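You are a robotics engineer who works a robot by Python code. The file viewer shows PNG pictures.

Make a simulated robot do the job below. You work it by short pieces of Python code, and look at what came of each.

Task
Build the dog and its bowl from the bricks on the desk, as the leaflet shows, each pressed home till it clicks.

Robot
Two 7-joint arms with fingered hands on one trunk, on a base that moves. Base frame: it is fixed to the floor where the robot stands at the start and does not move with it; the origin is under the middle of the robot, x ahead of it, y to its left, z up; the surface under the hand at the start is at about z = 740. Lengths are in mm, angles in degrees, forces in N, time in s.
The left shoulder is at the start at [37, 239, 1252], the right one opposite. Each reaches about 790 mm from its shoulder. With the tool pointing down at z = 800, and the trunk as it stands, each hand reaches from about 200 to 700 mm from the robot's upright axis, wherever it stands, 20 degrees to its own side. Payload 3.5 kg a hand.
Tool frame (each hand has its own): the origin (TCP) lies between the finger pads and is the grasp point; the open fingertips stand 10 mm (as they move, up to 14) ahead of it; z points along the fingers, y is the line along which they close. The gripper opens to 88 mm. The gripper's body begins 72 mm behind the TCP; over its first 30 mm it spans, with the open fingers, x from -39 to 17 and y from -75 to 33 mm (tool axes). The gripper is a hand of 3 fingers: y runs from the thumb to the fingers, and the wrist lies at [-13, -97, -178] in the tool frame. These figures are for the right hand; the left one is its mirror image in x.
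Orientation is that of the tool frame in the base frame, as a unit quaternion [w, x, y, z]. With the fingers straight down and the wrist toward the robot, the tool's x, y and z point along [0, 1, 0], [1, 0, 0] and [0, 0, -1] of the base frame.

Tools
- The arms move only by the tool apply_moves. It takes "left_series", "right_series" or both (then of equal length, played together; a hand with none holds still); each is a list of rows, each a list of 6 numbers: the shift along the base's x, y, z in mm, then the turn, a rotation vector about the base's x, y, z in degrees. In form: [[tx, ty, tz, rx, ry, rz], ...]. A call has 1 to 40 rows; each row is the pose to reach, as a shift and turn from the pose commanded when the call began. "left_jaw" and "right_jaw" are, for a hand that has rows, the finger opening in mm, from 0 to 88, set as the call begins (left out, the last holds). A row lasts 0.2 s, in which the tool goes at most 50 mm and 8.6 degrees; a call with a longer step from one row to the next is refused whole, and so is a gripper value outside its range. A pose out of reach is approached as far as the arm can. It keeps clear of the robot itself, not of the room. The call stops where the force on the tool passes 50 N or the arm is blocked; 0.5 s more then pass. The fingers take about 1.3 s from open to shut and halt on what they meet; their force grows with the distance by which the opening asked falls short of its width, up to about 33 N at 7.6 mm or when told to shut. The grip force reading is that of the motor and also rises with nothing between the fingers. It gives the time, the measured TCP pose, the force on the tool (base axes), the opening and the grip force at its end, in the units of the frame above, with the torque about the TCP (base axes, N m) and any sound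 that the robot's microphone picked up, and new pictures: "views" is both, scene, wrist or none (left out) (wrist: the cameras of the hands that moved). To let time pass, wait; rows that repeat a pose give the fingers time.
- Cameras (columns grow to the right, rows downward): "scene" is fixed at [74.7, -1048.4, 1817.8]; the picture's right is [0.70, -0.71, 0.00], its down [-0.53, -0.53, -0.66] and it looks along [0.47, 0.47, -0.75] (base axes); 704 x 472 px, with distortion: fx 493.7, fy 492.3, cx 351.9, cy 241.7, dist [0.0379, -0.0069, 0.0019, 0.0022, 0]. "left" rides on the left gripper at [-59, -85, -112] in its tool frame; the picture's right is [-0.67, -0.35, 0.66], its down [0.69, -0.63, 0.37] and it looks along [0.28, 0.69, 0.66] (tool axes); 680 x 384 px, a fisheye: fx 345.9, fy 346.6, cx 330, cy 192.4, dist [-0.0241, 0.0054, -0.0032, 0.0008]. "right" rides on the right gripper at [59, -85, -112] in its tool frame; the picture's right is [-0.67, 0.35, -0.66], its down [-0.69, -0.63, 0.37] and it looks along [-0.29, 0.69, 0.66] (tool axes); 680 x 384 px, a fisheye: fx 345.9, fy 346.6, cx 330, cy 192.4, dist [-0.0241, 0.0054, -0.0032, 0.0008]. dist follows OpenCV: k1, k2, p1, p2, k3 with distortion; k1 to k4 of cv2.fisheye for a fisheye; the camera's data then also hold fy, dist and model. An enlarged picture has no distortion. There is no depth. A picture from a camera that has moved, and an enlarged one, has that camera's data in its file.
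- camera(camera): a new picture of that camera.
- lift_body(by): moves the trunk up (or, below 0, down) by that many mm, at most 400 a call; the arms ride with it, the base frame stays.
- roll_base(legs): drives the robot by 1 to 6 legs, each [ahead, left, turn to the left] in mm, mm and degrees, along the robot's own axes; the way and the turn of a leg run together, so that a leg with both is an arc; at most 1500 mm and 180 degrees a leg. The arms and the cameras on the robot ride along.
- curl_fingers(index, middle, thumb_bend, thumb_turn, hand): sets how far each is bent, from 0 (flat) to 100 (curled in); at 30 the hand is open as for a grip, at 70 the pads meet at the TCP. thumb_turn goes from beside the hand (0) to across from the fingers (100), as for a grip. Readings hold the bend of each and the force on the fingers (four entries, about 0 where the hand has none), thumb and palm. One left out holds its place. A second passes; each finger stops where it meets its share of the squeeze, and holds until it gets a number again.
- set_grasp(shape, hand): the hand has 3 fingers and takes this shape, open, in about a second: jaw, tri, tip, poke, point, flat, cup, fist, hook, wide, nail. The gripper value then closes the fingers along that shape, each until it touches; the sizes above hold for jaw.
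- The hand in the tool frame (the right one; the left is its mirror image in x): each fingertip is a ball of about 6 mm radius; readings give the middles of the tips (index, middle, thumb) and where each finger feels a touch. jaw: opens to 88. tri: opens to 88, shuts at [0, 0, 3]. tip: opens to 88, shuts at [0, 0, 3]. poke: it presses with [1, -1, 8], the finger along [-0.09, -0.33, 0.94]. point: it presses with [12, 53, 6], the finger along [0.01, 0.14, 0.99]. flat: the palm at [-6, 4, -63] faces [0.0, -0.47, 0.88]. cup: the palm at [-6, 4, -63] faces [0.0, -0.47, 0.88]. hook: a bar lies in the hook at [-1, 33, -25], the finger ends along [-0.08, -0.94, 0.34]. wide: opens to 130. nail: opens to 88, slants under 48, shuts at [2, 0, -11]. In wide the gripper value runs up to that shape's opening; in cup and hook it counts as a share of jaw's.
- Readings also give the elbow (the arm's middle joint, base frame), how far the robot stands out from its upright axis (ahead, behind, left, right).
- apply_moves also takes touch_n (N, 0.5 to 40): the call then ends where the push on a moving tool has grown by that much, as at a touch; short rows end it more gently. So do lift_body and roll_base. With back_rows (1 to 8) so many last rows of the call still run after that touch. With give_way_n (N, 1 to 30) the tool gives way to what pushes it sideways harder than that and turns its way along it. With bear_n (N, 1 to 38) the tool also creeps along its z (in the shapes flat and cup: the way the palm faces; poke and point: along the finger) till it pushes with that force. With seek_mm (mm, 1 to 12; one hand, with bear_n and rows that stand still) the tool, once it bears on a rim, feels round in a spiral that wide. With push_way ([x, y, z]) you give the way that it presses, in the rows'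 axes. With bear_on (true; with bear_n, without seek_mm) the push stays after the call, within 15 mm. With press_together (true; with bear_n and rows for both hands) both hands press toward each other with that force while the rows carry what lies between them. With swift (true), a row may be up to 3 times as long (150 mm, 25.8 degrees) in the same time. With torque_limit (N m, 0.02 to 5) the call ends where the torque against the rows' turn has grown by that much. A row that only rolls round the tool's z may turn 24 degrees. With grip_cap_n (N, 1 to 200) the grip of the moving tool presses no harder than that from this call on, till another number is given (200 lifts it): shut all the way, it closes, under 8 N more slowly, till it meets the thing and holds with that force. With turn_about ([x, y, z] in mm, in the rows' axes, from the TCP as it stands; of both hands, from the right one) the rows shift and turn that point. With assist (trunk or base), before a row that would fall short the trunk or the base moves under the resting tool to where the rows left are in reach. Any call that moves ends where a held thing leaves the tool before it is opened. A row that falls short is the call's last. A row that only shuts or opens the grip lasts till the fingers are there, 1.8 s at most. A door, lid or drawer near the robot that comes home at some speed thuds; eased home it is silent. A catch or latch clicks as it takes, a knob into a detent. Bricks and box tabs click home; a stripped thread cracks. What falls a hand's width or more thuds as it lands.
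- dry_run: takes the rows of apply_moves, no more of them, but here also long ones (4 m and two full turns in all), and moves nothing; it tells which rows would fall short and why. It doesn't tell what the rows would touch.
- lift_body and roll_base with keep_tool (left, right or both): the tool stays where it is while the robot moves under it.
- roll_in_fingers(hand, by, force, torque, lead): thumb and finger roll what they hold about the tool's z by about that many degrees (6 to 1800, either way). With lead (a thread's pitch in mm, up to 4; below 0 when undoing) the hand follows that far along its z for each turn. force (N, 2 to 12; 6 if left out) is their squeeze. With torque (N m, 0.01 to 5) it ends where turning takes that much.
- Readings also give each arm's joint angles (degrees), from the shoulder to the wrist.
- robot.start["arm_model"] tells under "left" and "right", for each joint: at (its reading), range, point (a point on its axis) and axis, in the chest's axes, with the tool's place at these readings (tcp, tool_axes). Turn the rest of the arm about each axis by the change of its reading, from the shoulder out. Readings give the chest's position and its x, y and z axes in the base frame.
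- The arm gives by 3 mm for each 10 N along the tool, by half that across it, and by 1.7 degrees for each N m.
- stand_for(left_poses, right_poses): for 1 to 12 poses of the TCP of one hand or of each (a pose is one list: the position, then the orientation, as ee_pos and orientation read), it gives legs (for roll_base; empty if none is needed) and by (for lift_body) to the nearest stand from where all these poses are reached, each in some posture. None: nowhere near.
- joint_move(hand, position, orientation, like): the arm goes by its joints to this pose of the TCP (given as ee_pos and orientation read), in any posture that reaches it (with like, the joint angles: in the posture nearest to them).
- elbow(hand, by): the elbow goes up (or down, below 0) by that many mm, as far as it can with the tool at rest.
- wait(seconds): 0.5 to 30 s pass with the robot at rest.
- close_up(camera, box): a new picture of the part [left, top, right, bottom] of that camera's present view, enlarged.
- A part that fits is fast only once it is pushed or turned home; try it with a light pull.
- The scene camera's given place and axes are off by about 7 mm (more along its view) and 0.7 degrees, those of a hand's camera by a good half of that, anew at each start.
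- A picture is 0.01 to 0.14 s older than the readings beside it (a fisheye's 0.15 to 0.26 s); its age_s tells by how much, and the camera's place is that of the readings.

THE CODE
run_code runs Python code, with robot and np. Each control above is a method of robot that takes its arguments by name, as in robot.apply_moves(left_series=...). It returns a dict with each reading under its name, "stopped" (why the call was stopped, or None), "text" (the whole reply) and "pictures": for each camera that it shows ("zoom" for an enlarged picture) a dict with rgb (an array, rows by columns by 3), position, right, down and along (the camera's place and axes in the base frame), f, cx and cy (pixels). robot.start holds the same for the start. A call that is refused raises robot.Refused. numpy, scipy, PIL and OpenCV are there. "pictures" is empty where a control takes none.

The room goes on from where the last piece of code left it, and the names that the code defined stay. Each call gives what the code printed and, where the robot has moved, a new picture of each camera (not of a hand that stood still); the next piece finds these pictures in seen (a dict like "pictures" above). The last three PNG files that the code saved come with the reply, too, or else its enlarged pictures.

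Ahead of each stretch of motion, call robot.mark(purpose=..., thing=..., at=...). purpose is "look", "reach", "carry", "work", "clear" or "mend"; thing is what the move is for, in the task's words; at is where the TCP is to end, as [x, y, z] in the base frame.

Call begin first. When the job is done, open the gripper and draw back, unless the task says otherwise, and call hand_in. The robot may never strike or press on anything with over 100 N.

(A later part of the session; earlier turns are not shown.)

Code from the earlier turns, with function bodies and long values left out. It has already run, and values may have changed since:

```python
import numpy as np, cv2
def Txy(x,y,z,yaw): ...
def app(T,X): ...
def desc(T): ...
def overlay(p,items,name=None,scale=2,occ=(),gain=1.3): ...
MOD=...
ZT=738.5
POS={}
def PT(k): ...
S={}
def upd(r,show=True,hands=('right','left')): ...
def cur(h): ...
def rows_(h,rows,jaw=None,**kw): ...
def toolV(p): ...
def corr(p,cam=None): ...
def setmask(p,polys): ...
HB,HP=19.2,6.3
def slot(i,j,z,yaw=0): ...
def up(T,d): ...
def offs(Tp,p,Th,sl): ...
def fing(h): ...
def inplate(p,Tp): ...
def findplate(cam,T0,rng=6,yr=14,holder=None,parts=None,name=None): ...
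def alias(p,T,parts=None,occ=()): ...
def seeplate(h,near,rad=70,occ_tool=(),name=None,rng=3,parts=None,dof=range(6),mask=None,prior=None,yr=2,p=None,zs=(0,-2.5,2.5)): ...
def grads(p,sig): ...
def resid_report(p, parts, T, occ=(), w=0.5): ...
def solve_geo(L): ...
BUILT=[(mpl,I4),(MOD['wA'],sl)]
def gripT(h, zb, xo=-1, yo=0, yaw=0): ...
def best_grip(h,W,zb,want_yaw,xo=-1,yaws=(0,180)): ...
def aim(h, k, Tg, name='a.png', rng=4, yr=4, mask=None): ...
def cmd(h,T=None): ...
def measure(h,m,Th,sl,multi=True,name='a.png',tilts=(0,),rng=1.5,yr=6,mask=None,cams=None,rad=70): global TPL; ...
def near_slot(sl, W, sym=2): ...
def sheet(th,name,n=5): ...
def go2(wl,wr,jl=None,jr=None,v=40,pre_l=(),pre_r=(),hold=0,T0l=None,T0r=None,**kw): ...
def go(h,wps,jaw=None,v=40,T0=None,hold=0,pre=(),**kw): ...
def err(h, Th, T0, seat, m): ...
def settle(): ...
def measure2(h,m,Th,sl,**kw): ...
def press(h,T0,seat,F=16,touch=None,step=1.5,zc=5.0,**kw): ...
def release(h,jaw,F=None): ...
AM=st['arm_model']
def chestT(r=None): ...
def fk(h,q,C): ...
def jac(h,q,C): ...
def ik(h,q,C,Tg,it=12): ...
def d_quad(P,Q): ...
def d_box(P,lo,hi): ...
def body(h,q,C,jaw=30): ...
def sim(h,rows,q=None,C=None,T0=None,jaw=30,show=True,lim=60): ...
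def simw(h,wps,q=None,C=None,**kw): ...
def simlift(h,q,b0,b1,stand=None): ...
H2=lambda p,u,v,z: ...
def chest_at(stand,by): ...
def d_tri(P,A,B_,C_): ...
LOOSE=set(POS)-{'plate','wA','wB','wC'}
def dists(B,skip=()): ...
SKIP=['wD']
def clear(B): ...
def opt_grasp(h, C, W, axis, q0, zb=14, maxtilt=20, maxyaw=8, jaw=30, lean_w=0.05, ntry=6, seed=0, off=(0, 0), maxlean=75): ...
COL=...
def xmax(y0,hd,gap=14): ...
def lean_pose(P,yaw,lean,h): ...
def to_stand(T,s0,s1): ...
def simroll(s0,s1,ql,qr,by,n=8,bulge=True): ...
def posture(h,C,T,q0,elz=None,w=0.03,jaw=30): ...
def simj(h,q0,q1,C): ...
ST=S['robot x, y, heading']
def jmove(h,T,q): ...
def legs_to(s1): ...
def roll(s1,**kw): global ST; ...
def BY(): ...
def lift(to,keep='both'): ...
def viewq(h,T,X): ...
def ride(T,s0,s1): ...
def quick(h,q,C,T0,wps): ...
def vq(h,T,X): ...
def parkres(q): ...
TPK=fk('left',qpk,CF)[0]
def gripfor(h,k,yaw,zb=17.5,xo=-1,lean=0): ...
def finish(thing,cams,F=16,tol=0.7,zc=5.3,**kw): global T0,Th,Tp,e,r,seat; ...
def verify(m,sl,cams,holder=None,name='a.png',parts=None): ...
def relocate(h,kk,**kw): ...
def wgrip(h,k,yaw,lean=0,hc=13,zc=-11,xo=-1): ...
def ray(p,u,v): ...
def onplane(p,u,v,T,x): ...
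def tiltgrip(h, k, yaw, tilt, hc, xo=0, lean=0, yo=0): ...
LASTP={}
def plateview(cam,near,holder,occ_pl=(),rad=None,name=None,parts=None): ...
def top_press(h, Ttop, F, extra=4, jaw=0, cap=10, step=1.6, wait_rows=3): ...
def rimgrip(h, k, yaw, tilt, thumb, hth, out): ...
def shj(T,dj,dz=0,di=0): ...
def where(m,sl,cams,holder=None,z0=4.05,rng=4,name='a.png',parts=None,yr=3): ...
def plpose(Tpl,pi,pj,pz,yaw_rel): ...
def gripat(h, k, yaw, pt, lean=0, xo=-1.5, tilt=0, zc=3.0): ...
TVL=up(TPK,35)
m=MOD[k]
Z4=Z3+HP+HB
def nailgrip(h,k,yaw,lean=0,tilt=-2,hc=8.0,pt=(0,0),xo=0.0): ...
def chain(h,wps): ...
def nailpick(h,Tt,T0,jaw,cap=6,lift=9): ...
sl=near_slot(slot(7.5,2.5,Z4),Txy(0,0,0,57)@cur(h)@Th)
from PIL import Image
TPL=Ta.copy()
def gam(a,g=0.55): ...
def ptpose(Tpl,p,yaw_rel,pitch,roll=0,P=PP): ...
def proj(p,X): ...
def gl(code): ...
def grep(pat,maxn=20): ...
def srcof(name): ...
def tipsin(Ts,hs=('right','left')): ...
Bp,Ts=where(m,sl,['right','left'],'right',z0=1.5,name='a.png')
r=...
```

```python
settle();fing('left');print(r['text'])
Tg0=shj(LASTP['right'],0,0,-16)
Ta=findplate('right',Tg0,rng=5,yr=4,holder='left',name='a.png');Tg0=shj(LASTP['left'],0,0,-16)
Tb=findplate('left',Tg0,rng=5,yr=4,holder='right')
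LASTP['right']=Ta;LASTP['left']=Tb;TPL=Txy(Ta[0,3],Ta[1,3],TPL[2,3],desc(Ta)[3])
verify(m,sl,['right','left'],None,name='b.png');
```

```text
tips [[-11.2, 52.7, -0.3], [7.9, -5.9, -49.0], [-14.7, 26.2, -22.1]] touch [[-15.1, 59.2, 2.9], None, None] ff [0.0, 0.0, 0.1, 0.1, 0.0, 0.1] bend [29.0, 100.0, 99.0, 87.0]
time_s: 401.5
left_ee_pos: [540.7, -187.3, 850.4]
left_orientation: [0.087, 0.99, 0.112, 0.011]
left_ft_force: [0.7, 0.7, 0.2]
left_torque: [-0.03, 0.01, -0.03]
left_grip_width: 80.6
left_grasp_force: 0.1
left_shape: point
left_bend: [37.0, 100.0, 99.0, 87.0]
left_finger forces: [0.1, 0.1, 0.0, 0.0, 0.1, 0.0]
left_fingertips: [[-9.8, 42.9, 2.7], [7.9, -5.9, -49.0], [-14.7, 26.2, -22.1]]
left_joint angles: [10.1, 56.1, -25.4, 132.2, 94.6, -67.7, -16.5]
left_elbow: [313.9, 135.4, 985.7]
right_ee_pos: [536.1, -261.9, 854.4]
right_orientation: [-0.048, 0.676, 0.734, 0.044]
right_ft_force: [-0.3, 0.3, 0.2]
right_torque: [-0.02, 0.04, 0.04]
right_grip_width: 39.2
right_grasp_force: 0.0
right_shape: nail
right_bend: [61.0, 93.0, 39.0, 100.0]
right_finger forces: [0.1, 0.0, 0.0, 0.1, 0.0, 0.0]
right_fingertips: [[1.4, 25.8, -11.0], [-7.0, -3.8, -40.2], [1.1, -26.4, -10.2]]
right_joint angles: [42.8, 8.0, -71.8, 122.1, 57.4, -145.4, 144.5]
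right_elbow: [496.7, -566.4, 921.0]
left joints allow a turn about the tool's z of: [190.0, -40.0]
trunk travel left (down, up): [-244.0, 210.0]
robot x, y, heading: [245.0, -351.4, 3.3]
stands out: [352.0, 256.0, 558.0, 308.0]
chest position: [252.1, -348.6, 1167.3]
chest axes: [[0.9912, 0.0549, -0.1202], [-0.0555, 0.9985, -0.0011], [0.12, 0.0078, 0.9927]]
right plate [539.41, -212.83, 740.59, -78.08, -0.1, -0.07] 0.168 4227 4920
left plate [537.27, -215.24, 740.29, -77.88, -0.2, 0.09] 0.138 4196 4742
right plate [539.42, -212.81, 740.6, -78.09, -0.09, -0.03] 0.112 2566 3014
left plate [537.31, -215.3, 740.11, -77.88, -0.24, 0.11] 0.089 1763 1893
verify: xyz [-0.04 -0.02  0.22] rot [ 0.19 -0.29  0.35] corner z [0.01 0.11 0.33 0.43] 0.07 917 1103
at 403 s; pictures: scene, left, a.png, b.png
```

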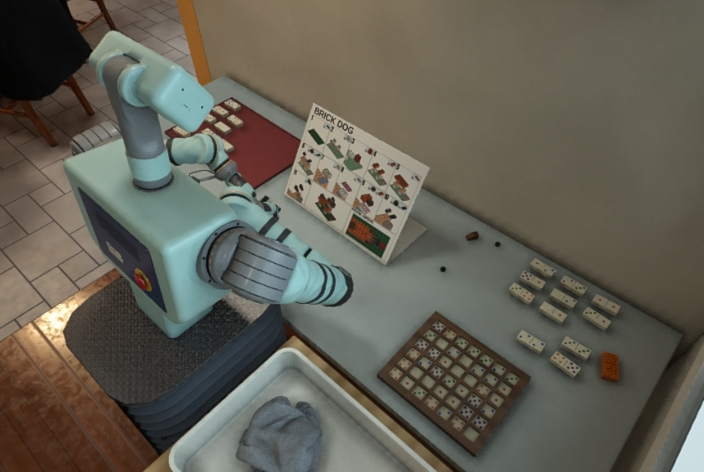

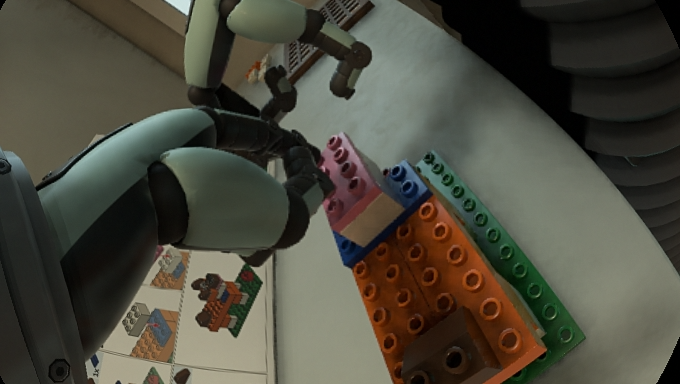

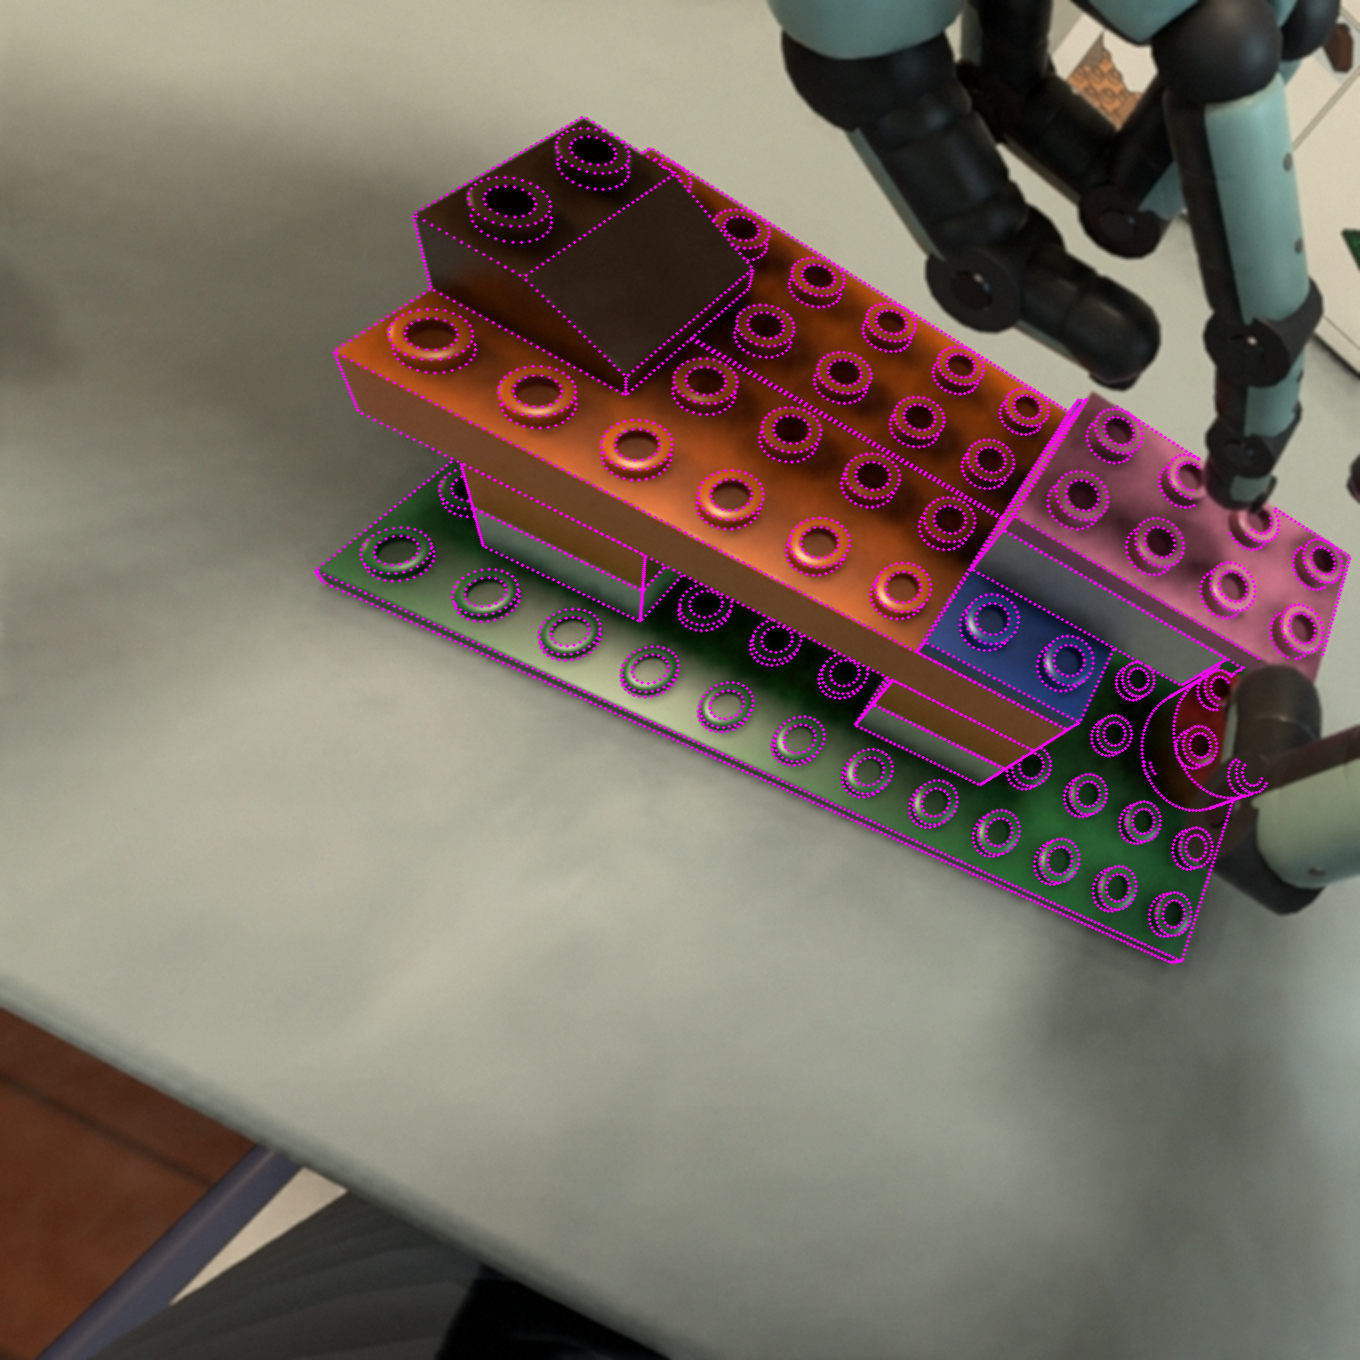

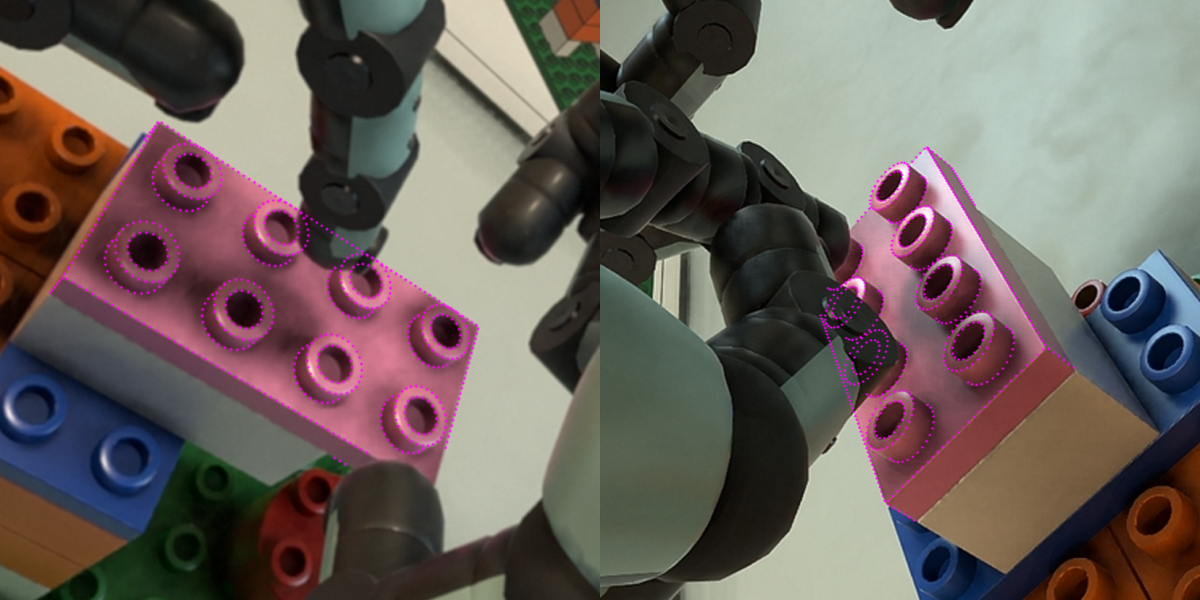

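```python
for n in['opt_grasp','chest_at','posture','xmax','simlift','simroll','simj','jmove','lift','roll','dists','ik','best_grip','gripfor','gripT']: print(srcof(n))
print(SKIP,LOOSE,BY(),ST)
```

```text
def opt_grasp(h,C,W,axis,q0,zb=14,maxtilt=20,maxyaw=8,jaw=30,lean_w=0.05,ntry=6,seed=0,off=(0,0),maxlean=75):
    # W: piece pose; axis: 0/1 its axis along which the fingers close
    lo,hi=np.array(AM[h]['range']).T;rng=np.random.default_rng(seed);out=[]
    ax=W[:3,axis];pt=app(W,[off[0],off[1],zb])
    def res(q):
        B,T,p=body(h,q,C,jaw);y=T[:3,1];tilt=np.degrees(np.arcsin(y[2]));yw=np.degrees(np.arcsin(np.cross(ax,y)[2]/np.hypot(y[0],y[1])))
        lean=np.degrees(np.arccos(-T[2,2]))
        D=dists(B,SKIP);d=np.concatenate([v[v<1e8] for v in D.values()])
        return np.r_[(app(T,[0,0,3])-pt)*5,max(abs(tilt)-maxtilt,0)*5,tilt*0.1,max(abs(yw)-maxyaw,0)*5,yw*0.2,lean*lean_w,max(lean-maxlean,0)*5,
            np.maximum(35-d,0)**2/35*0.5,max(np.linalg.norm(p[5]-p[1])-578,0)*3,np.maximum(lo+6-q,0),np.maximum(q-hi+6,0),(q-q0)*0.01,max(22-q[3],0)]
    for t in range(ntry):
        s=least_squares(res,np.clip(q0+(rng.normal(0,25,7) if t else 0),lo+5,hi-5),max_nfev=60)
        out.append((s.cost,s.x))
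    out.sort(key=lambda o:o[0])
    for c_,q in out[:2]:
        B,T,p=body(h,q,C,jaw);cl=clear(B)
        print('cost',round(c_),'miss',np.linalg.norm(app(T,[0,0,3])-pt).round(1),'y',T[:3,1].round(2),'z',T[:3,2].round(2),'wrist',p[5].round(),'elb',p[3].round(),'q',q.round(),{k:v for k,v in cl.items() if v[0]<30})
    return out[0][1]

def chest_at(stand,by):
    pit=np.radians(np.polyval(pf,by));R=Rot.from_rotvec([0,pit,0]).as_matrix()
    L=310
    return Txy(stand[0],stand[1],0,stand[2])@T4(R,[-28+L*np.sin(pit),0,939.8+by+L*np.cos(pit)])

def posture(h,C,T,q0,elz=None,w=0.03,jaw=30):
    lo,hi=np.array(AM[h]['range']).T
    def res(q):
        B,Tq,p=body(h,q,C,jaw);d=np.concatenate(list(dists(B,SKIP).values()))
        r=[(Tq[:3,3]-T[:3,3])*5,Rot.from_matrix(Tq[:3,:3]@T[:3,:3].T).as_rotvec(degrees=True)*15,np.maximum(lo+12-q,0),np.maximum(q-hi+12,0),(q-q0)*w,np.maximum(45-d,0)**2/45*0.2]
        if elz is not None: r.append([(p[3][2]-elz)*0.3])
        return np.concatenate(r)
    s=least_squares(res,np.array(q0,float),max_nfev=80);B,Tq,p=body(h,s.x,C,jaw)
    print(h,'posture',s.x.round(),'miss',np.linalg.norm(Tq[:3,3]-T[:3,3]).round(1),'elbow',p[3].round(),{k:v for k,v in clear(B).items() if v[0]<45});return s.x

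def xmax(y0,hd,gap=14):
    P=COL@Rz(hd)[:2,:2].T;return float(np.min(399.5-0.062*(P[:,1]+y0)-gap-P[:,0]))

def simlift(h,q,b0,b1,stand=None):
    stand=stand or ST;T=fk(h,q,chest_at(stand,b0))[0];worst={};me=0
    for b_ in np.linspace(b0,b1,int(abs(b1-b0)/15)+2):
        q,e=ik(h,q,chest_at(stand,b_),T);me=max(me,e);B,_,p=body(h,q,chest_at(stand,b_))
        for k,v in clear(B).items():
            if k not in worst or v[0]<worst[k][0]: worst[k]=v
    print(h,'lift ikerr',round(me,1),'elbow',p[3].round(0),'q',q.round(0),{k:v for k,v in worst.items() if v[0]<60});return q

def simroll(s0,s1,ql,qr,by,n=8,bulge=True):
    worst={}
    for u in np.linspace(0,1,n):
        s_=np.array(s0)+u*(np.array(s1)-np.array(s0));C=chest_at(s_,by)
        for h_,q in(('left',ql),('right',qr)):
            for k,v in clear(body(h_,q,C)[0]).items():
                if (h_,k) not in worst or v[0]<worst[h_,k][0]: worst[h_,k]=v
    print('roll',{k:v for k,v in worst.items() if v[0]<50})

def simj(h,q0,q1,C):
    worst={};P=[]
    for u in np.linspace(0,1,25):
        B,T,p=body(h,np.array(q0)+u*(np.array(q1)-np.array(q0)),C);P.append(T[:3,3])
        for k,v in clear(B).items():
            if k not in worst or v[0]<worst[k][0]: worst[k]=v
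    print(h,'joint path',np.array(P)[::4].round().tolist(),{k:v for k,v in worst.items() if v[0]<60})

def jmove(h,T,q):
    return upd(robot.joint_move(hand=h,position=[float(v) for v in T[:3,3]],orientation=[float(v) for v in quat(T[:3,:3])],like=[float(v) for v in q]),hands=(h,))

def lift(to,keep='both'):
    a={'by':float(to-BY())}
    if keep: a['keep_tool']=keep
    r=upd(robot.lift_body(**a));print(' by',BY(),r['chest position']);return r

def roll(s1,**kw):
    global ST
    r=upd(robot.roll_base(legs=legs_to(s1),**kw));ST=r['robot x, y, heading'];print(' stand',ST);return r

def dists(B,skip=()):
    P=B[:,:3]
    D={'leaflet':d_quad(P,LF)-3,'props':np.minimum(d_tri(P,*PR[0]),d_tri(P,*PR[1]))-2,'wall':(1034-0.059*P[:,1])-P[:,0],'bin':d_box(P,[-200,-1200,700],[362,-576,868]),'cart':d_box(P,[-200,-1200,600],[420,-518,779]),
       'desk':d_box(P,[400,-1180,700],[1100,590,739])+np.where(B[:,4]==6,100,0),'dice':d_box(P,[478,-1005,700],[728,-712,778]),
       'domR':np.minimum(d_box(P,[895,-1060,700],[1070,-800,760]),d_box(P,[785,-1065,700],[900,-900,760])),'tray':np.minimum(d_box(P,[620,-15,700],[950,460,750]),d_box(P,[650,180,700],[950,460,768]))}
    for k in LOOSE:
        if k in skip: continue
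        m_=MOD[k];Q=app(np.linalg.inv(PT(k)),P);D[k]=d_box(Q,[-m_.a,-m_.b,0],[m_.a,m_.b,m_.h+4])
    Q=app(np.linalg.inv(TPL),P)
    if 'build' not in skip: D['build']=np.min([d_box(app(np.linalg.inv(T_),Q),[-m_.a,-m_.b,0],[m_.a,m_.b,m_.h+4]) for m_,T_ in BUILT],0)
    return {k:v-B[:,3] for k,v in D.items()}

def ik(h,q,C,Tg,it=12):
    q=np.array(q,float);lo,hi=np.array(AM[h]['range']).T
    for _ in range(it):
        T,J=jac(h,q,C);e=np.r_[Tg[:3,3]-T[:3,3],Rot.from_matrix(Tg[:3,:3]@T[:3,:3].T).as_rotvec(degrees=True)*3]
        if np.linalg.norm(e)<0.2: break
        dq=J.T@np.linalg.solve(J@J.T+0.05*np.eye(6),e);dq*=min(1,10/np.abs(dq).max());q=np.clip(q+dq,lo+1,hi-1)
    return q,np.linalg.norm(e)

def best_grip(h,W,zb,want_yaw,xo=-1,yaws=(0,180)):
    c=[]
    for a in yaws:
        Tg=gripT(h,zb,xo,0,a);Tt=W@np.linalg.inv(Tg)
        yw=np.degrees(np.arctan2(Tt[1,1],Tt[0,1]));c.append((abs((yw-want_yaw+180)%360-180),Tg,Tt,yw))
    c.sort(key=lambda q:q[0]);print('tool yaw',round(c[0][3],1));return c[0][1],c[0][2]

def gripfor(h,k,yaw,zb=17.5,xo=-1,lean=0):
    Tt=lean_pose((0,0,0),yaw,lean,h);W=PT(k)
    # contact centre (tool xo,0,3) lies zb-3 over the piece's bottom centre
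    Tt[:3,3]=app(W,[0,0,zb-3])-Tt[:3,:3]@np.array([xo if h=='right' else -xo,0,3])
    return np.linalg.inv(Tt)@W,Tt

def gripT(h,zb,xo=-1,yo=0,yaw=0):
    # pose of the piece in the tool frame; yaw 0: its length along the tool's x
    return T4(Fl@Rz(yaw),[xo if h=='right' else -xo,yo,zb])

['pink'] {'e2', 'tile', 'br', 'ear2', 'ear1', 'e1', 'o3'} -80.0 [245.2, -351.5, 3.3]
at 403 s; pictures: none, as the robot has not moved
```

```python
p_,T_=relocate('scene','o3');overlay(p_,[(MOD['o3'],T_)],'a.png',2);print(POS)
```

```text
scene o3 [883.53, -1096.56, 738.73, 26.99, 0.0, 0.0] d [ 2.59 -1.72  0.  ] 0.12 663 698
{'plate': array([ 528.69144472, -216.11919552,  -90.59305961]), 'L1': array([566.18,  17.94, -80.69]), 'L2': array([466.21, 116.16, -87.85]), 'wB': array([ 674.37108816, -334.61570244,  -66.52530997]), 'wC': array([539.83419771, 193.60429266, -54.25012934]), 'o1': array([ 544.53570885, -526.3970007 , -114.80136012]), 'tile': array([655.03, -75.36,  15.5 ]), 'ear1': array([463.76, -22.3 ,  63.4 ]), 'blue': array([507.81, 419.39, -98.6 ]), 'wA': array([ 573.15076642, -396.06386586,  -85.85791898]), 'pink': array([ 766.36985174, -633.40500379,   42.18007855]), 'o2': array([ 962.31644264, -558.17518477,   -8.04666959]), 'w23': array([ 978.82, -450.21,  -72.48]), 'o3': array([  883.53, -1096.56,    26.99]), 'tail': array([ 797.64209193, -821.80701027,   77.96100572]), 'ear2': array([ 989.61, -624.93,  147.1 ]), 'red': array([ 968.48577128, -766.31515133,  -33.00155257]), 'e1': array([ 839.03, -641.53,   23.48]), 'e2': array([1021.48, -692.36,  146.62]), 'br': array([ 460.74,  305.21, -122.16]), 'wD': array([ 612., -132.,  -53.])}
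at 403 s; pictures: a.png
```

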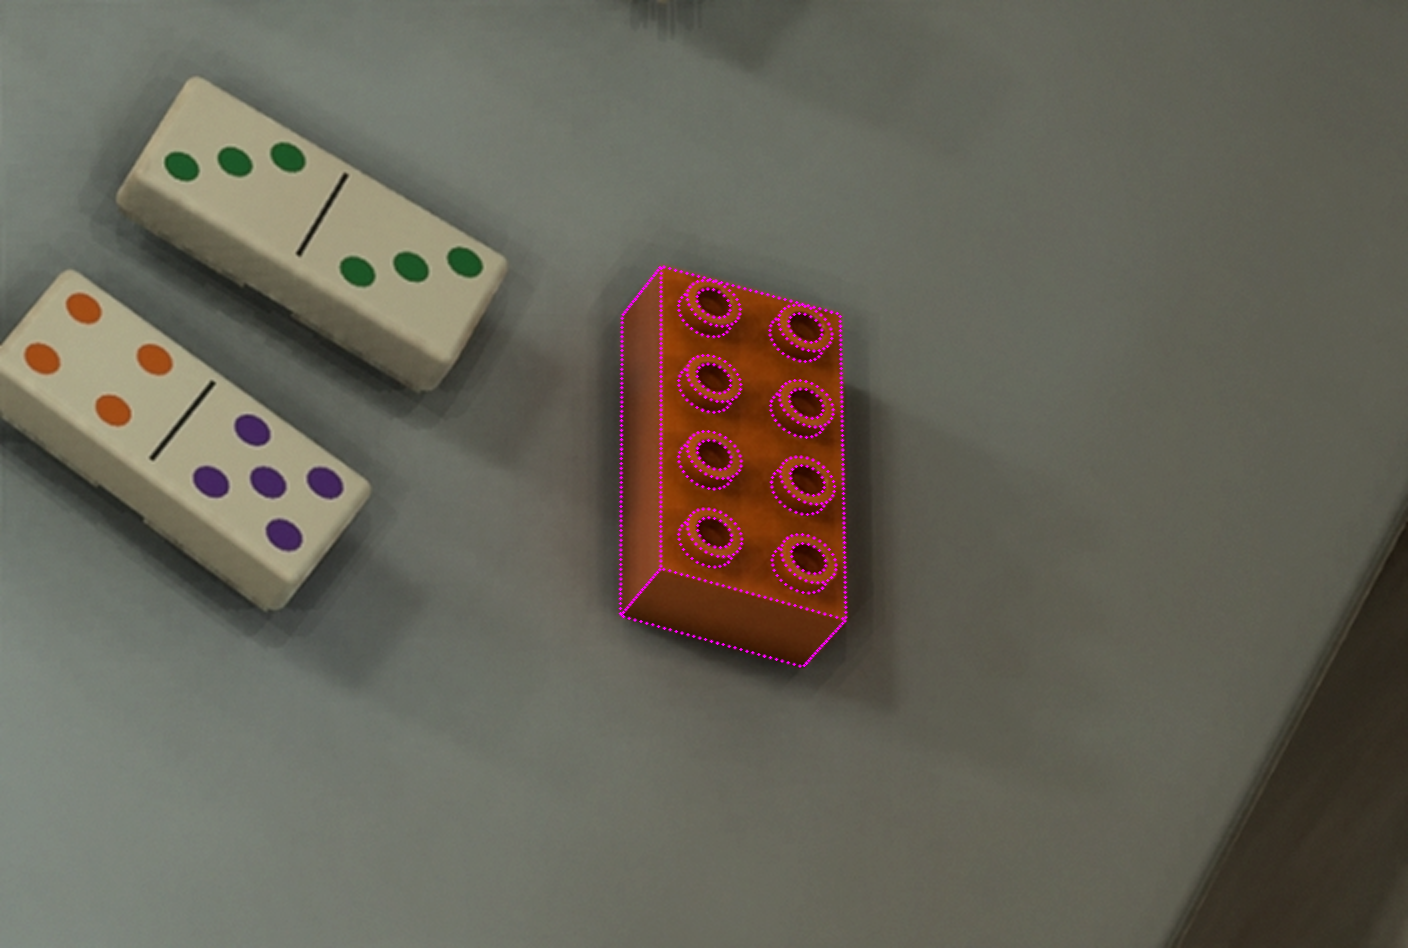

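```python
SKIP=['o3'];W=PT('o3');qn=np.array(S['right_joint angles'],float)
print(np.array(AM['right']['range']).round().tolist(),COL.min(0),COL.max(0))
RES={}
for by_ in(-200,-240,-270,-300):
    C=chest_at(ST,by_);print('by',by_,'shoulder',fk('right',qn,C)[1][1].round())
    for ax in(1,0):
        print(' axis',ax);RES[by_,ax]=opt_grasp('right',C,W,ax,np.array([60,30,-60,40,40,-90,60.]),zb=14,maxtilt=12,maxyaw=4,jaw=50 if ax else 80,lean_w=0.15,ntry=4)
```

```text
[[-66.0, 170.0], [-23.0, 147.0], [-147.0, 147.0], [2.0, 144.0], [-164.0, 164.0], [-164.0, 164.0], [-172.0, 172.0]] [-240. -150.] [163. 150.]
by -200 shoulder [ 370. -584. 1028.]
 axis 1
cost 1337 miss 2.8 y [ 0.36 -0.9   0.24] z [ 0.48 -0.04 -0.87] wrist [  750. -1006.   884.] elb [ 550. -824.  981.] q [ 65.  75. -88.  27. 102. -13.  65.] {'domR': (-8, 'finger')}
cost 1339 miss 2.8 y [ 0.36 -0.9   0.24] z [ 0.49 -0.04 -0.87] wrist [  749. -1006.   884.] elb [ 580. -778.  926.] q [ 63.  49.  81.  27.  -6. -37.  15.] {'domR': (-8, 'finger')}
 axis 0
cost 743 miss 2.5 y [0.92 0.35 0.17] z [ 0.38 -0.69 -0.62] wrist [  727. -1014.   860.] elb [ 536. -832.  976.] q [ 61.  76. -90.  29.  49.  19.   9.] {'desk': (6, 'camera'), 'dice': (5, 'camera'), 'domR': (2, 'finger')}
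cost 743 miss 2.6 y [0.92 0.35 0.17] z [ 0.38 -0.69 -0.62] wrist [  727. -1014.   860.] elb [ 536. -832.  976.] q [ 61.  76. -89.  29.  48.  19.   9.] {'desk': (6, 'camera'), 'dice': (5, 'camera'), 'domR': (2, 'finger')}
by -240 shoulder [ 390. -583.  978.]
 axis 1
cost 706 miss 2.1 y [ 0.38 -0.92  0.11] z [ 0.4   0.05 -0.92] wrist [  764. -1023.   904.] elb [ 556. -838.  976.] q [ 74.  85. -89.  32. 121. -28.  52.] {'domR': (-5, 'finger')}
cost 706 miss 2.1 y [ 0.38 -0.92  0.11] z [ 0.4   0.05 -0.92] wrist [  764. -1023.   904.] elb [ 556. -838.  977.] q [ 75.  85. -90.  32. 122. -28.  52.] {'domR': (-5, 'finger')}
 axis 0
cost 271 miss 1.0 y [0.9  0.37 0.21] z [ 0.4  -0.54 -0.74] wrist [  726. -1044.   875.] elb [ 538. -848.  967.] q [ 67.  86. -90.  33.  17.  30.  42.] {'desk': (22, 'camera'), 'dice': (7, 'camera'), 'domR': (6, 'finger')}
cost 275 miss 1.0 y [0.9  0.37 0.21] z [ 0.4  -0.54 -0.74] wrist [  726. -1044.   875.] elb [ 539. -847.  967.] q [  68.   86.  -91.   33. -146.  -30. -124.] {'desk': (22, 'camera'), 'dice': (7, 'camera'), 'domR': (6, 'finger')}
by -270 shoulder [ 406. -582.  938.]
 axis 1
cost 546 miss 1.6 y [ 0.39 -0.92  0.02] z [ 0.38  0.14 -0.91] wrist [  766. -1038.   912.] elb [ 562. -842.  964.] q [ 84.  91. -96.  33. 137. -37.  45.] {'bin': (23, 'shoulder'), 'domR': (-3, 'finger')}
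cost 546 miss 1.6 y [ 0.39 -0.92  0.02] z [ 0.38  0.14 -0.91] wrist [  766. -1038.   912.] elb [ 562. -842.  964.] q [ 84.  91. -96.  33. 137. -37.  45.] {'bin': (23, 'shoulder'), 'domR': (-3, 'finger')}
 axis 0
cost 679 miss 1.9 y [0.91 0.36 0.19] z [ 0.4  -0.68 -0.61] wrist [  724. -1016.   856.] elb [ 531. -854.  993.] q [  97.   98. -124.   57.  -91.  -20.  176.] {'bin': (23, 'shoulder'), 'desk': (2, 'camera'), 'dice': (6, 'camera'), 'domR': (3, 'finger')}
cost 853 miss 1.1 y [-0.83 -0.51 -0.22] z [ 0.51 -0.53 -0.68] wrist [ 869. -944.  890.] elb [ 671. -740.  934.] q [ 92.  61. -38.  -3.  41. -73. 163.] {'bin': (23, 'shoulder'), 'domR': (7, 'finger')}
by -300 shoulder [ 422. -581.  896.]
 axis 1
cost 552 miss 1.5 y [ 0.51 -0.86  0.04] z [ 0.21  0.08 -0.98] wrist [  786. -1035.   924.] elb [ 586. -832.  961.] q [ 113.   93. -128.   33.  147.  -43.   34.] {'bin': (7, 'shoulder'), 'domR': (-2, 'finger')}
cost 595 miss 1.8 y [ 0.51 -0.86  0.05] z [ 0.13  0.02 -0.99] wrist [  798. -1026.   927.] elb [ 578. -841.  930.] q [ 83.  92. -66.  33. 107. -58.  48.] {'bin': (7, 'shoulder'), 'domR': (-2, 'finger')}
 axis 0
cost 346 miss 1.1 y [-0.86 -0.46 -0.22] z [ 0.47 -0.56 -0.69] wrist [ 880. -943.  890.] elb [ 633. -803.  934.] q [ 104.   82. -104.   35.   99.  -86. -174.] {'bin': (7, 'shoulder'), 'domR': (8, 'finger')}
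cost 74800 miss 15.7 y [0.85 0.19 0.49] z [ 0.07 -0.96  0.25] wrist [ 781. -933.  655.] elb [ 655. -778.  862.] q [  95.   66. -161.   49.   41.  -98.  138.] {'bin': (7, 'shoulder'), 'desk': (-43, 'forearm'), 'dice': (-44, 'forearm'), 'domR': (-33, 'hand')}
at 403 s; pictures: none, as the robot has not moved
```

```python
ps=corr(robot.close_up(camera='scene',box=[490,240,660,400])['pictures']['zoom'],'scene');Image.fromarray(ps['rgb']).save('a.png');print(ps['rgb'].shape)
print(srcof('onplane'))
def reach(h,T,by,ntry=10,seed=0,jaw=30,q0=None,stand=None,show=2):
    C=chest_at(stand or ST,by);lo_,hi_=np.array(AM[h]['range']).T;rng=np.random.default_rng(seed);out=[];q0=np.array(S[h+'_joint angles'] if q0 is None else q0,float)
    for t in range(ntry):
        q,e_=ik(h,np.clip(q0+(rng.normal(0,45,7) if t else 0),lo_+5,hi_-5),C,T,it=60)
        if e_<1.5:
            B,_,p=body(h,q,C,jaw);B=B[B[:,4]<6];cl=clear(B);mn=min(v[0] for v in cl.values());Q=app(np.linalg.inv(C),B[B[:,4]>=2,:3]);ch=(d_box(Q,[-110,-150,-260],[105,150,90])-B[B[:,4]>=2,3]).min()
            out.append((min(mn,40)+min(ch,40)+min(np.minimum(q-lo_,hi_-q).min(),20)-np.abs(q-q0).sum()*0.02,q,p,cl,ch))
    out.sort(key=lambda o:-o[0])
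    for sc,q,p,cl,ch in out[:show]: print('   q',q.round(),'elb',p[3].round(),'wr',p[5].round(),'chest',round(ch),{k:v for k,v in cl.items() if v[0]<30})
    if not out: print('   none')
    return out[0][1] if out else None
so3=slot(6.5,2.5,Z4+HP,90);Wo=TPL@so3;Pc=app(Wo,[0,0,15]);y0=desc(TPL)[3]
for yw,ln in((y0+180,30),(y0,30),(y0+90,-35)):
    for by_ in(-80,-160,-240):
        print(round(yw),ln,by_);reach('right',lean_pose(Pc,yw,ln,'right'),by_,show=1)
```

```text
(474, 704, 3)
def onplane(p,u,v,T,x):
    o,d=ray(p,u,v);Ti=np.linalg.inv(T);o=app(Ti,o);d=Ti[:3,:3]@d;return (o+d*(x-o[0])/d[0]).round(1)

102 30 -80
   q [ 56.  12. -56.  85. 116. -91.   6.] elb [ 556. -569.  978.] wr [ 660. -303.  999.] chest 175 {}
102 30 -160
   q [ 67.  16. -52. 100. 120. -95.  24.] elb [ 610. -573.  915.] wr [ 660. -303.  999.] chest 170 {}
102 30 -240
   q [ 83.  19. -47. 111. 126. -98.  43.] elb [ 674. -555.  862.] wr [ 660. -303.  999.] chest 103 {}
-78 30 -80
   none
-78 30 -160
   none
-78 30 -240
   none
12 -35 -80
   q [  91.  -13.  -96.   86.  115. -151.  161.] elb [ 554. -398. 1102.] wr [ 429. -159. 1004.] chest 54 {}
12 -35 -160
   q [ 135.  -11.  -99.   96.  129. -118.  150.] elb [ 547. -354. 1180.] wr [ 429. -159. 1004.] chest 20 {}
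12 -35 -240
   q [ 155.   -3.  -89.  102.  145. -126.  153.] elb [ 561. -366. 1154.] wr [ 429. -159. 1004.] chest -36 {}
at 403 s; pictures: a.png
```

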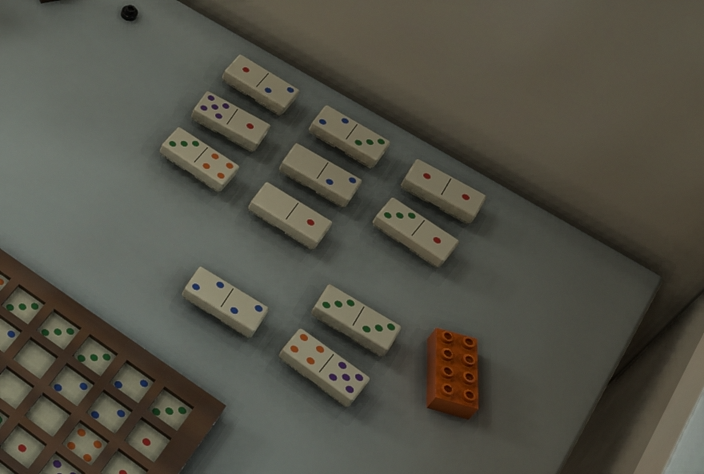

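```python
def onz(p,u,v,z):
    o,d=ray(p,u,v);return o+d*(z-o[2])/d[2]
DOM=[]
for cs in ([(329,285),(401,322),(385,345),(313,307)],[(297,329),(369,374),(352,398),(280,352)],[(200,267),(269,308),(252,330),(182,288)],[(392,198),(459,238),(443,259),(376,219)],[(267,183),(333,222),(316,243),(250,203)]):
    P_=np.array([onz(ps,u,v,ZT+18) for u,v in cs]);c_=P_.mean(0);dx=(P_[1]-P_[0]+P_[2]-P_[3])/2;dy=(P_[0]-P_[3]+P_[1]-P_[2])/2
    DOM.append(Txy(c_[0],c_[1],ZT,np.degrees(np.arctan2(dx[1],dx[0]))));print(c_.round(),np.linalg.norm(dx).round(),np.linalg.norm(dy).round(),'in brick frame',app(np.linalg.inv(PT('o3')),P_)[:,:2].round().tolist())
_d0=dists if '_d0' not in globals() else _d0
def dists(B,skip=()):
    D=_d0(B,skip);P=B[:,:3]
    D['domR']=np.min([d_box(P,[900,-1030,700],[1070,-800,762])]+[d_box(app(np.linalg.inv(T_),P),[-32,-15,0],[32,15,22]) for T_ in DOM],0)-B[:,3]
    return D
for by_ in(-220,-240,-260):
    C=chest_at(ST,by_)
    for ln in(25,30,35):
        Tg,Tt=gripat('right','o3',-63,[0,0,14],lean=ln)
        q,e_=ik('right',RES[-240,1],C,Tt,it=80);B,_,p=body('right',q,C,44)
        print(by_,ln,'err',round(e_,1),'sh-wr',np.linalg.norm(p[5]-p[1]).round(),q.round(),{k:v for k,v in clear(B).items() if v[0]<45})
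```

```text
[  871. -1017.   757.] 60.0 28.0 in brick frame [[46.0, 100.0], [29.0, 42.0], [3.0, 54.0], [21.0, 111.0]]
[  813. -1020.   757.] 61.0 28.0 in brick frame [[-4.0, 122.0], [-27.0, 66.0], [-53.0, 78.0], [-30.0, 134.0]]
[ 808. -933.  757.] 62.0 28.0 in brick frame [[30.0, 203.0], [8.0, 145.0], [-17.0, 157.0], [5.0, 215.0]]
[  983. -1012.   757.] 60.0 29.0 in brick frame [[152.0, 52.0], [128.0, -3.0], [102.0, 9.0], [125.0, 64.0]]
[ 920. -928.  757.] 61.0 29.0 in brick frame [[134.0, 156.0], [111.0, 99.0], [84.0, 112.0], [108.0, 168.0]]
-220 25 err 16.6 sh-wr 589.0 [ 66.  75. -72.  16. 136. -37.  31.] {'domR': (2, 'finger')}
-220 30 err 15.2 sh-wr 589.0 [ 63.  76. -68.  18. 141. -34.  27.] {'domR': (2, 'finger')}
-220 35 err 15.2 sh-wr 589.0 [ 64.  70. -58.   5. 145. -40.  16.] {'domR': (1, 'finger')}
-240 25 err 8.0 sh-wr 589.0 [ 70.  78. -74.  16. 138. -41.  31.] {'domR': (3, 'finger')}
-240 30 err 6.1 sh-wr 590.0 [ 70.  75. -70.   8. 147. -43.  23.] {'domR': (5, 'finger')}
-240 35 err 5.3 sh-wr 590.0 [ 67.  76. -67.   9. 154. -42.  19.] {'domR': (6, 'finger')}
-260 25 err 0.2 sh-wr 590.0 [ 76.  79. -73.  11. 140. -48.  29.] {'bin': (31, 'shoulder'), 'domR': (9, 'finger')}
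-260 30 err 0.2 sh-wr 588.0 [ 70.  83. -70.  19. 144. -43.  29.] {'bin': (30, 'shoulder'), 'domR': (9, 'finger')}
-260 35 err 0.2 sh-wr 588.0 [ 66.  84. -66.  21. 150. -41.  25.] {'bin': (28, 'shoulder'), 'domR': (10, 'finger')}
at 403 s; pictures: none, as the robot has not moved
```

```python
for by_ in(-250,-265):
    C=chest_at(ST,by_)
    for ln,tl in((15,-8),(20,-6),(25,-6),(20,-10),(30,-4)):
        Tg,Tt=gripat('right','o3',-62,[-1,0,13.5],lean=ln,tilt=tl)
        q,e_=ik('right',RES[-240,1],C,Tt,it=80);B,_,p=body('right',q,C,44)
        print(by_,ln,tl,Tt[:3,1].round(2),'err',round(e_,1),'sh-wr',np.linalg.norm(p[5]-p[1]).round(),q.round(),{k:v for k,v in clear(B).items() if v[0]<45})
SKIP=['br','o3']
for yw in(-122,-32):
    Tg,Tt=gripfor('left','br',yw,lean=-15)
    print(yw,Tt[:3,2].round(2));q,_,_=simw('left',[up(cur('left'),40),up(Tt,60),Tt])
    simlift('left',q,-80,-260)
print('TVL yaw',np.degrees(np.arctan2(TVL[1,1],TVL[0,1])),TVL[:3,2].round(2),'TPK',TPK[:3,3],np.degrees(np.arctan2(TPK[1,1],TPK[0,1])),TPK[:3,2].round(2))
sbr=slot(8.5,2.5,Z4+HP,0);Pb=app(TPL@sbr,[0,0,15])
for ln in(-15,0):
    for by_ in(-80,-130): print('br place',ln,by_);reach('left',lean_pose(Pb,y0-90,ln,'left'),by_,show=1)
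```

```text
-250 15 -8 [ 0.46 -0.87  0.14] err 0.0 sh-wr 579.0 [ 79.  86. -91.  34. 116. -32.  50.] {'bin': (42, 'shoulder'), 'domR': (6, 'finger')}
-250 20 -6 [ 0.47 -0.88  0.1 ] err 0.1 sh-wr 582.0 [ 74.  86. -83.  30. 126. -33.  41.] {'bin': (41, 'shoulder'), 'domR': (7, 'finger')}
-250 25 -6 [ 0.47 -0.88  0.1 ] err 0.1 sh-wr 581.0 [ 69.  87. -78.  31. 133. -30.  35.] {'bin': (39, 'shoulder'), 'domR': (8, 'finger')}
-250 20 -10 [ 0.46 -0.87  0.17] err 0.0 sh-wr 572.0 [ 76.  89. -90.  39. 117. -24.  50.] {'bin': (41, 'shoulder'), 'domR': (6, 'finger')}
-250 30 -4 [ 0.47 -0.88  0.07] err 0.1 sh-wr 585.0 [ 65.  84. -70.  26. 143. -34.  26.] {'bin': (38, 'shoulder'), 'domR': (9, 'finger')}
-265 15 -8 [ 0.46 -0.87  0.14] err 0.0 sh-wr 572.0 [ 83.  91. -92.  40. 113. -33.  54.] {'bin': (28, 'shoulder'), 'domR': (6, 'finger')}
-265 20 -6 [ 0.47 -0.88  0.1 ] err 0.1 sh-wr 575.0 [ 78.  91. -85.  37. 124. -33.  45.] {'bin': (27, 'shoulder'), 'domR': (7, 'finger')}
-265 25 -6 [ 0.47 -0.88  0.1 ] err 0.0 sh-wr 574.0 [ 73.  92. -80.  38. 131. -30.  38.] {'bin': (26, 'shoulder'), 'domR': (8, 'finger')}
-265 20 -10 [ 0.46 -0.87  0.17] err 0.0 sh-wr 566.0 [ 80.  94. -91.  44. 113. -25.  53.] {'bin': (28, 'shoulder'), 'domR': (6, 'finger')}
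-265 30 -4 [ 0.47 -0.88  0.07] err 0.1 sh-wr 578.0 [ 67.  91. -72.  34. 142. -32.  30.] {'bin': (24, 'shoulder'), 'domR': (9, 'finger')}
-122 [ 0.22 -0.14 -0.97]
left ikerr 4.8 elbow [ 386.  153. 1047.] wrist [480. 400. 934.] q [  29.   63.  -11.   11.  133. -134. -141.] {'build': (12, 'finger')}
left lift ikerr 1254.8 elbow [ 440.  159. 1096.] q [ 169.   94.  136.   56.  163. -129. -144.] {'wall': (53, 'finger'), 'tray': (37, 'finger')}
-32 [ 0.14  0.22 -0.97]
left ikerr 0.1 elbow [ 165.  133. 1015.] wrist [360. 326. 931.] q [-24.  53.  26.  74. 119. -65. -75.] {'build': (12, 'finger')}
left lift ikerr 0.0 elbow [155. 125. 952.] q [-50.  56.  64.  97. 142. -75. -64.] {}
TVL yaw -23.903082429436953 [-0.59 -0.22 -0.77] TPK [593.14330848 -26.87374779 841.17083871] -23.903082429436953 [-0.59 -0.22 -0.77]
br place -15 -80
   q [  46.   37.  -49.  110.  134. -119.  -64.] elb [487.  35. 987.] wr [ 637. -207. 1026.] chest 185 {}
br place -15 -130
   q [  54.   42.  -47.  119.  141. -117.  -56.] elb [521.  47. 959.] wr [ 637. -207. 1026.] chest 169 {}
br place 0 -80
   q [  50.   30.  -52.  105.  143. -137.  -41.] elb [509.  -4. 985.] wr [ 647. -252. 1029.] chest 188 {}
br place 0 -130
   q [  68.   40.  -62.  114.  145. -116.  -47.] elb [ 565.   22. 1007.] wr [ 647. -252. 1029.] chest 172 {}
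at 403 s; pictures: none, as the robot has not moved
```

```python
BYO=-258
TgR,TtR=gripat('right','o3',-62,[0,0,13.5],lean=22,tilt=-7)
TgL,TtL=gripfor('left','br',-32,lean=-12)
Tc=cur('right');Rm1=lean_pose((600,-430,900),-8,12,'right');Rm=lean_pose((720,-800,880),-40,18,'right')
Lm1=lean_pose((530,0,900),-62,-5,'left')
qr,_,_=simw('right',[up(Tc,25),Rm1,Rm]);chain('right',[up(Tc,25),Rm1,Rm])
ql_,_,_=simw('left',[up(cur('left'),25),Lm1,up(TtL,45)]);chain('left',[up(cur('left'),25),Lm1,up(TtL,45)])
qr2=simlift('right',qr,-80,BYO);ql2=simlift('left',ql_,-80,BYO)
C=chest_at(ST,BYO)
qr3,_,_=simw('right',[up(TtR,40)],q=qr2,C=C,jaw=46);qr4,_,_=simw('right',[TtR],q=qr3,C=C,jaw=46)
simw('left',[TtL],q=ql2,C=C,jaw=46)
print(vq('right',up(TtR,40),app(PT('o3'),[[0,0,19],[32,0,19],[-32,0,19]])).round())
```

```text
right ikerr 12.1 elbow [ 339. -883. 1111.] wrist [ 603. -789. 1045.] q [ -1.  81.  -9. 111.  57. -60. 103.] {'build': (11, 'finger')}
every row is in reach
left ikerr 0.1 elbow [ 159.  143. 1039.] wrist [365. 334. 978.] q [-27.  57.  30.  79. 122. -71. -67.] {'build': (12, 'finger')}
every row is in reach
right lift ikerr 0.1 elbow [ 345. -885.  970.] q [-31.  81.  69. 126.  99. -88.  98.] {'bin': (24, 'shoulder')}
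left lift ikerr 0.0 elbow [161. 131. 969.] q [-52.  58.  71.  95. 147. -84. -56.] {}
right ikerr 122.0 elbow [ 558. -814. 1028.] wrist [  774. -1003.  1018.] q [-65. 131.  45.  28. 163. -30.  27.] {'bin': (21, 'shoulder'), 'domR': (29, 'finger')}
right ikerr 164.1 elbow [ 557. -815. 1029.] wrist [ 781. -993. 1003.] q [-65. 131.  46.  32. 163. -23.  24.] {'bin': (34, 'shoulder')}
left ikerr 0.0 elbow [162. 131. 943.] wrist [365. 334. 933.] q [-47.  57.  63.  94. 143. -81. -60.] {}
[[294. 294. 183.]
 [241. 263. 184.]
 [346. 323. 188.]]
at 403 s; pictures: scene
```

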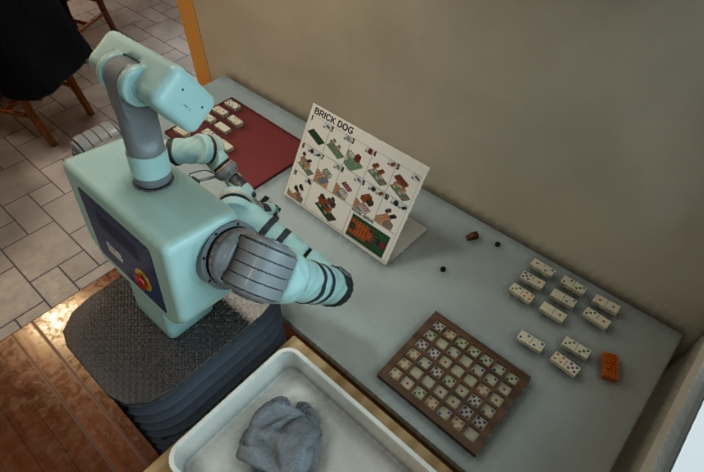

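```python
for P_,yw,ln in(((780,-700,890),-15,18),((800,-780,890),-25,20),((760,-640,900),0,18),((820,-760,900),-45,20)):
    Rm=lean_pose(P_,yw,ln,'right');Rm1=lean_pose((620,-440,900),(yw+5)/2*0.5,12,'right');print(P_,yw)
    qr,_,_=simw('right',[up(Tc,25),Rm1,Rm]);qr2=simlift('right',qr,-80,BYO)
    qr3,_,_=simw('right',[up(TtR,40)],q=qr2,C=C,jaw=46);qr4,_,_=simw('right',[TtR],q=qr3,C=C,jaw=46)
```

```text
(780, -700, 890) -15
right ikerr 0.1 elbow [ 411. -861. 1088.] wrist [ 669. -740. 1055.] q [ 24.  75. -25. 105.  69. -57.  75.] {'build': (11, 'finger')}
right lift ikerr 0.1 elbow [ 433. -882.  982.] q [ -3.  93.  43. 120. 105. -80.  82.] {'bin': (20, 'shoulder')}
right ikerr 0.1 elbow [ 538. -850.  920.] wrist [  760. -1031.   943.] q [ 50.  80.  -2.  37.  76. -57.  51.] {'bin': (19, 'shoulder'), 'domR': (26, 'finger')}
right ikerr 0.2 elbow [ 540. -845.  903.] wrist [  760. -1031.   903.] q [ 48.  77.  -2.  35.  75. -51.  48.] {'bin': (25, 'shoulder'), 'domR': (6, 'finger')}
(800, -780, 890) -25
right ikerr 0.1 elbow [ 403. -865. 1092.] wrist [ 681. -805. 1053.] q [ 21.  76. -22.  93.  73. -52.  71.] {'build': (11, 'finger')}
right lift ikerr 0.2 elbow [ 418. -885.  980.] q [-10.  92.  48. 109. 104. -78.  77.] {'bin': (20, 'shoulder')}
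right ikerr 0.2 elbow [ 535. -852.  931.] wrist [  760. -1031.   943.] q [ 51.  83. -12.  37.  83. -53.  52.] {'bin': (19, 'shoulder'), 'domR': (26, 'finger')}
right ikerr 0.2 elbow [ 538. -849.  913.] wrist [  760. -1031.   903.] q [ 49.  80. -13.  35.  82. -48.  49.] {'bin': (25, 'shoulder'), 'domR': (6, 'finger')}
(760, -640, 900) 0
right ikerr 0.2 elbow [ 421. -859. 1094.] wrist [ 663. -707. 1065.] q [ 28.  75. -29. 110.  76. -55.  64.] {'build': (11, 'finger')}
right lift ikerr 0.2 elbow [ 412. -815. 1147.] q [ 49. 134. -28. 127. 127. -34.  47.] {'bin': (25, 'shoulder')}
right ikerr 0.2 elbow [ 533. -854.  953.] wrist [  760. -1031.   943.] q [ 56.  88. -35.  38.  97. -46.  52.] {'bin': (22, 'shoulder'), 'domR': (25, 'finger')}
right ikerr 0.2 elbow [ 538. -851.  933.] wrist [  760. -1031.   903.] q [ 54.  85. -35.  36.  96. -41.  50.] {'bin': (27, 'shoulder'), 'domR': (6, 'finger')}
(820, -760, 900) -45
right ikerr 0.1 elbow [ 430. -840. 1051.] wrist [ 700. -743. 1063.] q [ 26.  65. -18.  97.  59. -78. 105.] {'build': (11, 'finger')}
right lift ikerr 0.0 elbow [ 462. -877.  980.] q [ 16.  95.  25. 114.  97. -97. 114.] {'bin': (20, 'shoulder')}
right ikerr 0.1 elbow [ 544. -845.  907.] wrist [  760. -1031.   943.] q [ 50.  76.  10.  37.  67. -61.  49.] {'bin': (20, 'shoulder'), 'domR': (26, 'finger')}
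right ikerr 0.2 elbow [ 545. -840.  891.] wrist [  760. -1031.   903.] q [ 49.  73.   9.  35.  66. -55.  46.] {'bin': (25, 'shoulder'), 'domR': (6, 'finger')}
at 403 s; pictures: none, as the robot has not moved
```

```python
Rm=lean_pose((800,-760,890),-20,18,'right');Rm1=lean_pose((620,-440,900),-3,12,'right')
robot.mark(purpose='reach',thing='orange 2x4 brick and brown 2x2 brick',at=[float(v) for v in TtR[:3,3]])
r=go2([shj(cur('left'),0,25,-10),Lm1,up(TtL,45)],[shj(Tc,0,25,10),Rm1,Rm],v=45)
upd(robot.set_grasp(shape='jaw',hand='right'),False);upd(robot.set_grasp(shape='jaw',hand='left'),False)
qr2=simlift('right',np.array(S['right_joint angles']),-80,BYO);simlift('left',np.array(S['left_joint angles']),-80,BYO)
print(S['right_joint angles'])
```

```text
t 406.0 stopped None
  left [460.1, 304.6, 801.0] [-31.9   0.1  12. ] F [0.6, 0.1, 0.1] T [0.0, -0.01, -0.01] w 0.0 g 0.1 elb [158.6, 142.6, 1039.8]
  right [801.6, -760.1, 891.1] [-19.8   0.1  17.9] F [0.2, -0.2, -0.5] T [-0.01, 0.03, 0.03] w 39.2 g 0.0 elb [411.8, -864.0, 1089.7]
  > left joints allow a turn about the tool's z of : [190.0, -260.0]
  > right joints allow a turn about the tool's z of : [80.0, -110.0]
right lift ikerr 0.1 elbow [ 429. -883.  982.] q [ -5.  93.  44. 111. 106. -79.  75.] {'bin': (20, 'shoulder')}
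left lift ikerr 0.0 elbow [160. 131. 969.] q [-52.  58.  71.  94. 147. -84. -56.] {}
[23.6, 74.9, -22.5, 94.9, 73.9, -55.1, 68.0]
at 408 s; pictures: scene, right, left
```

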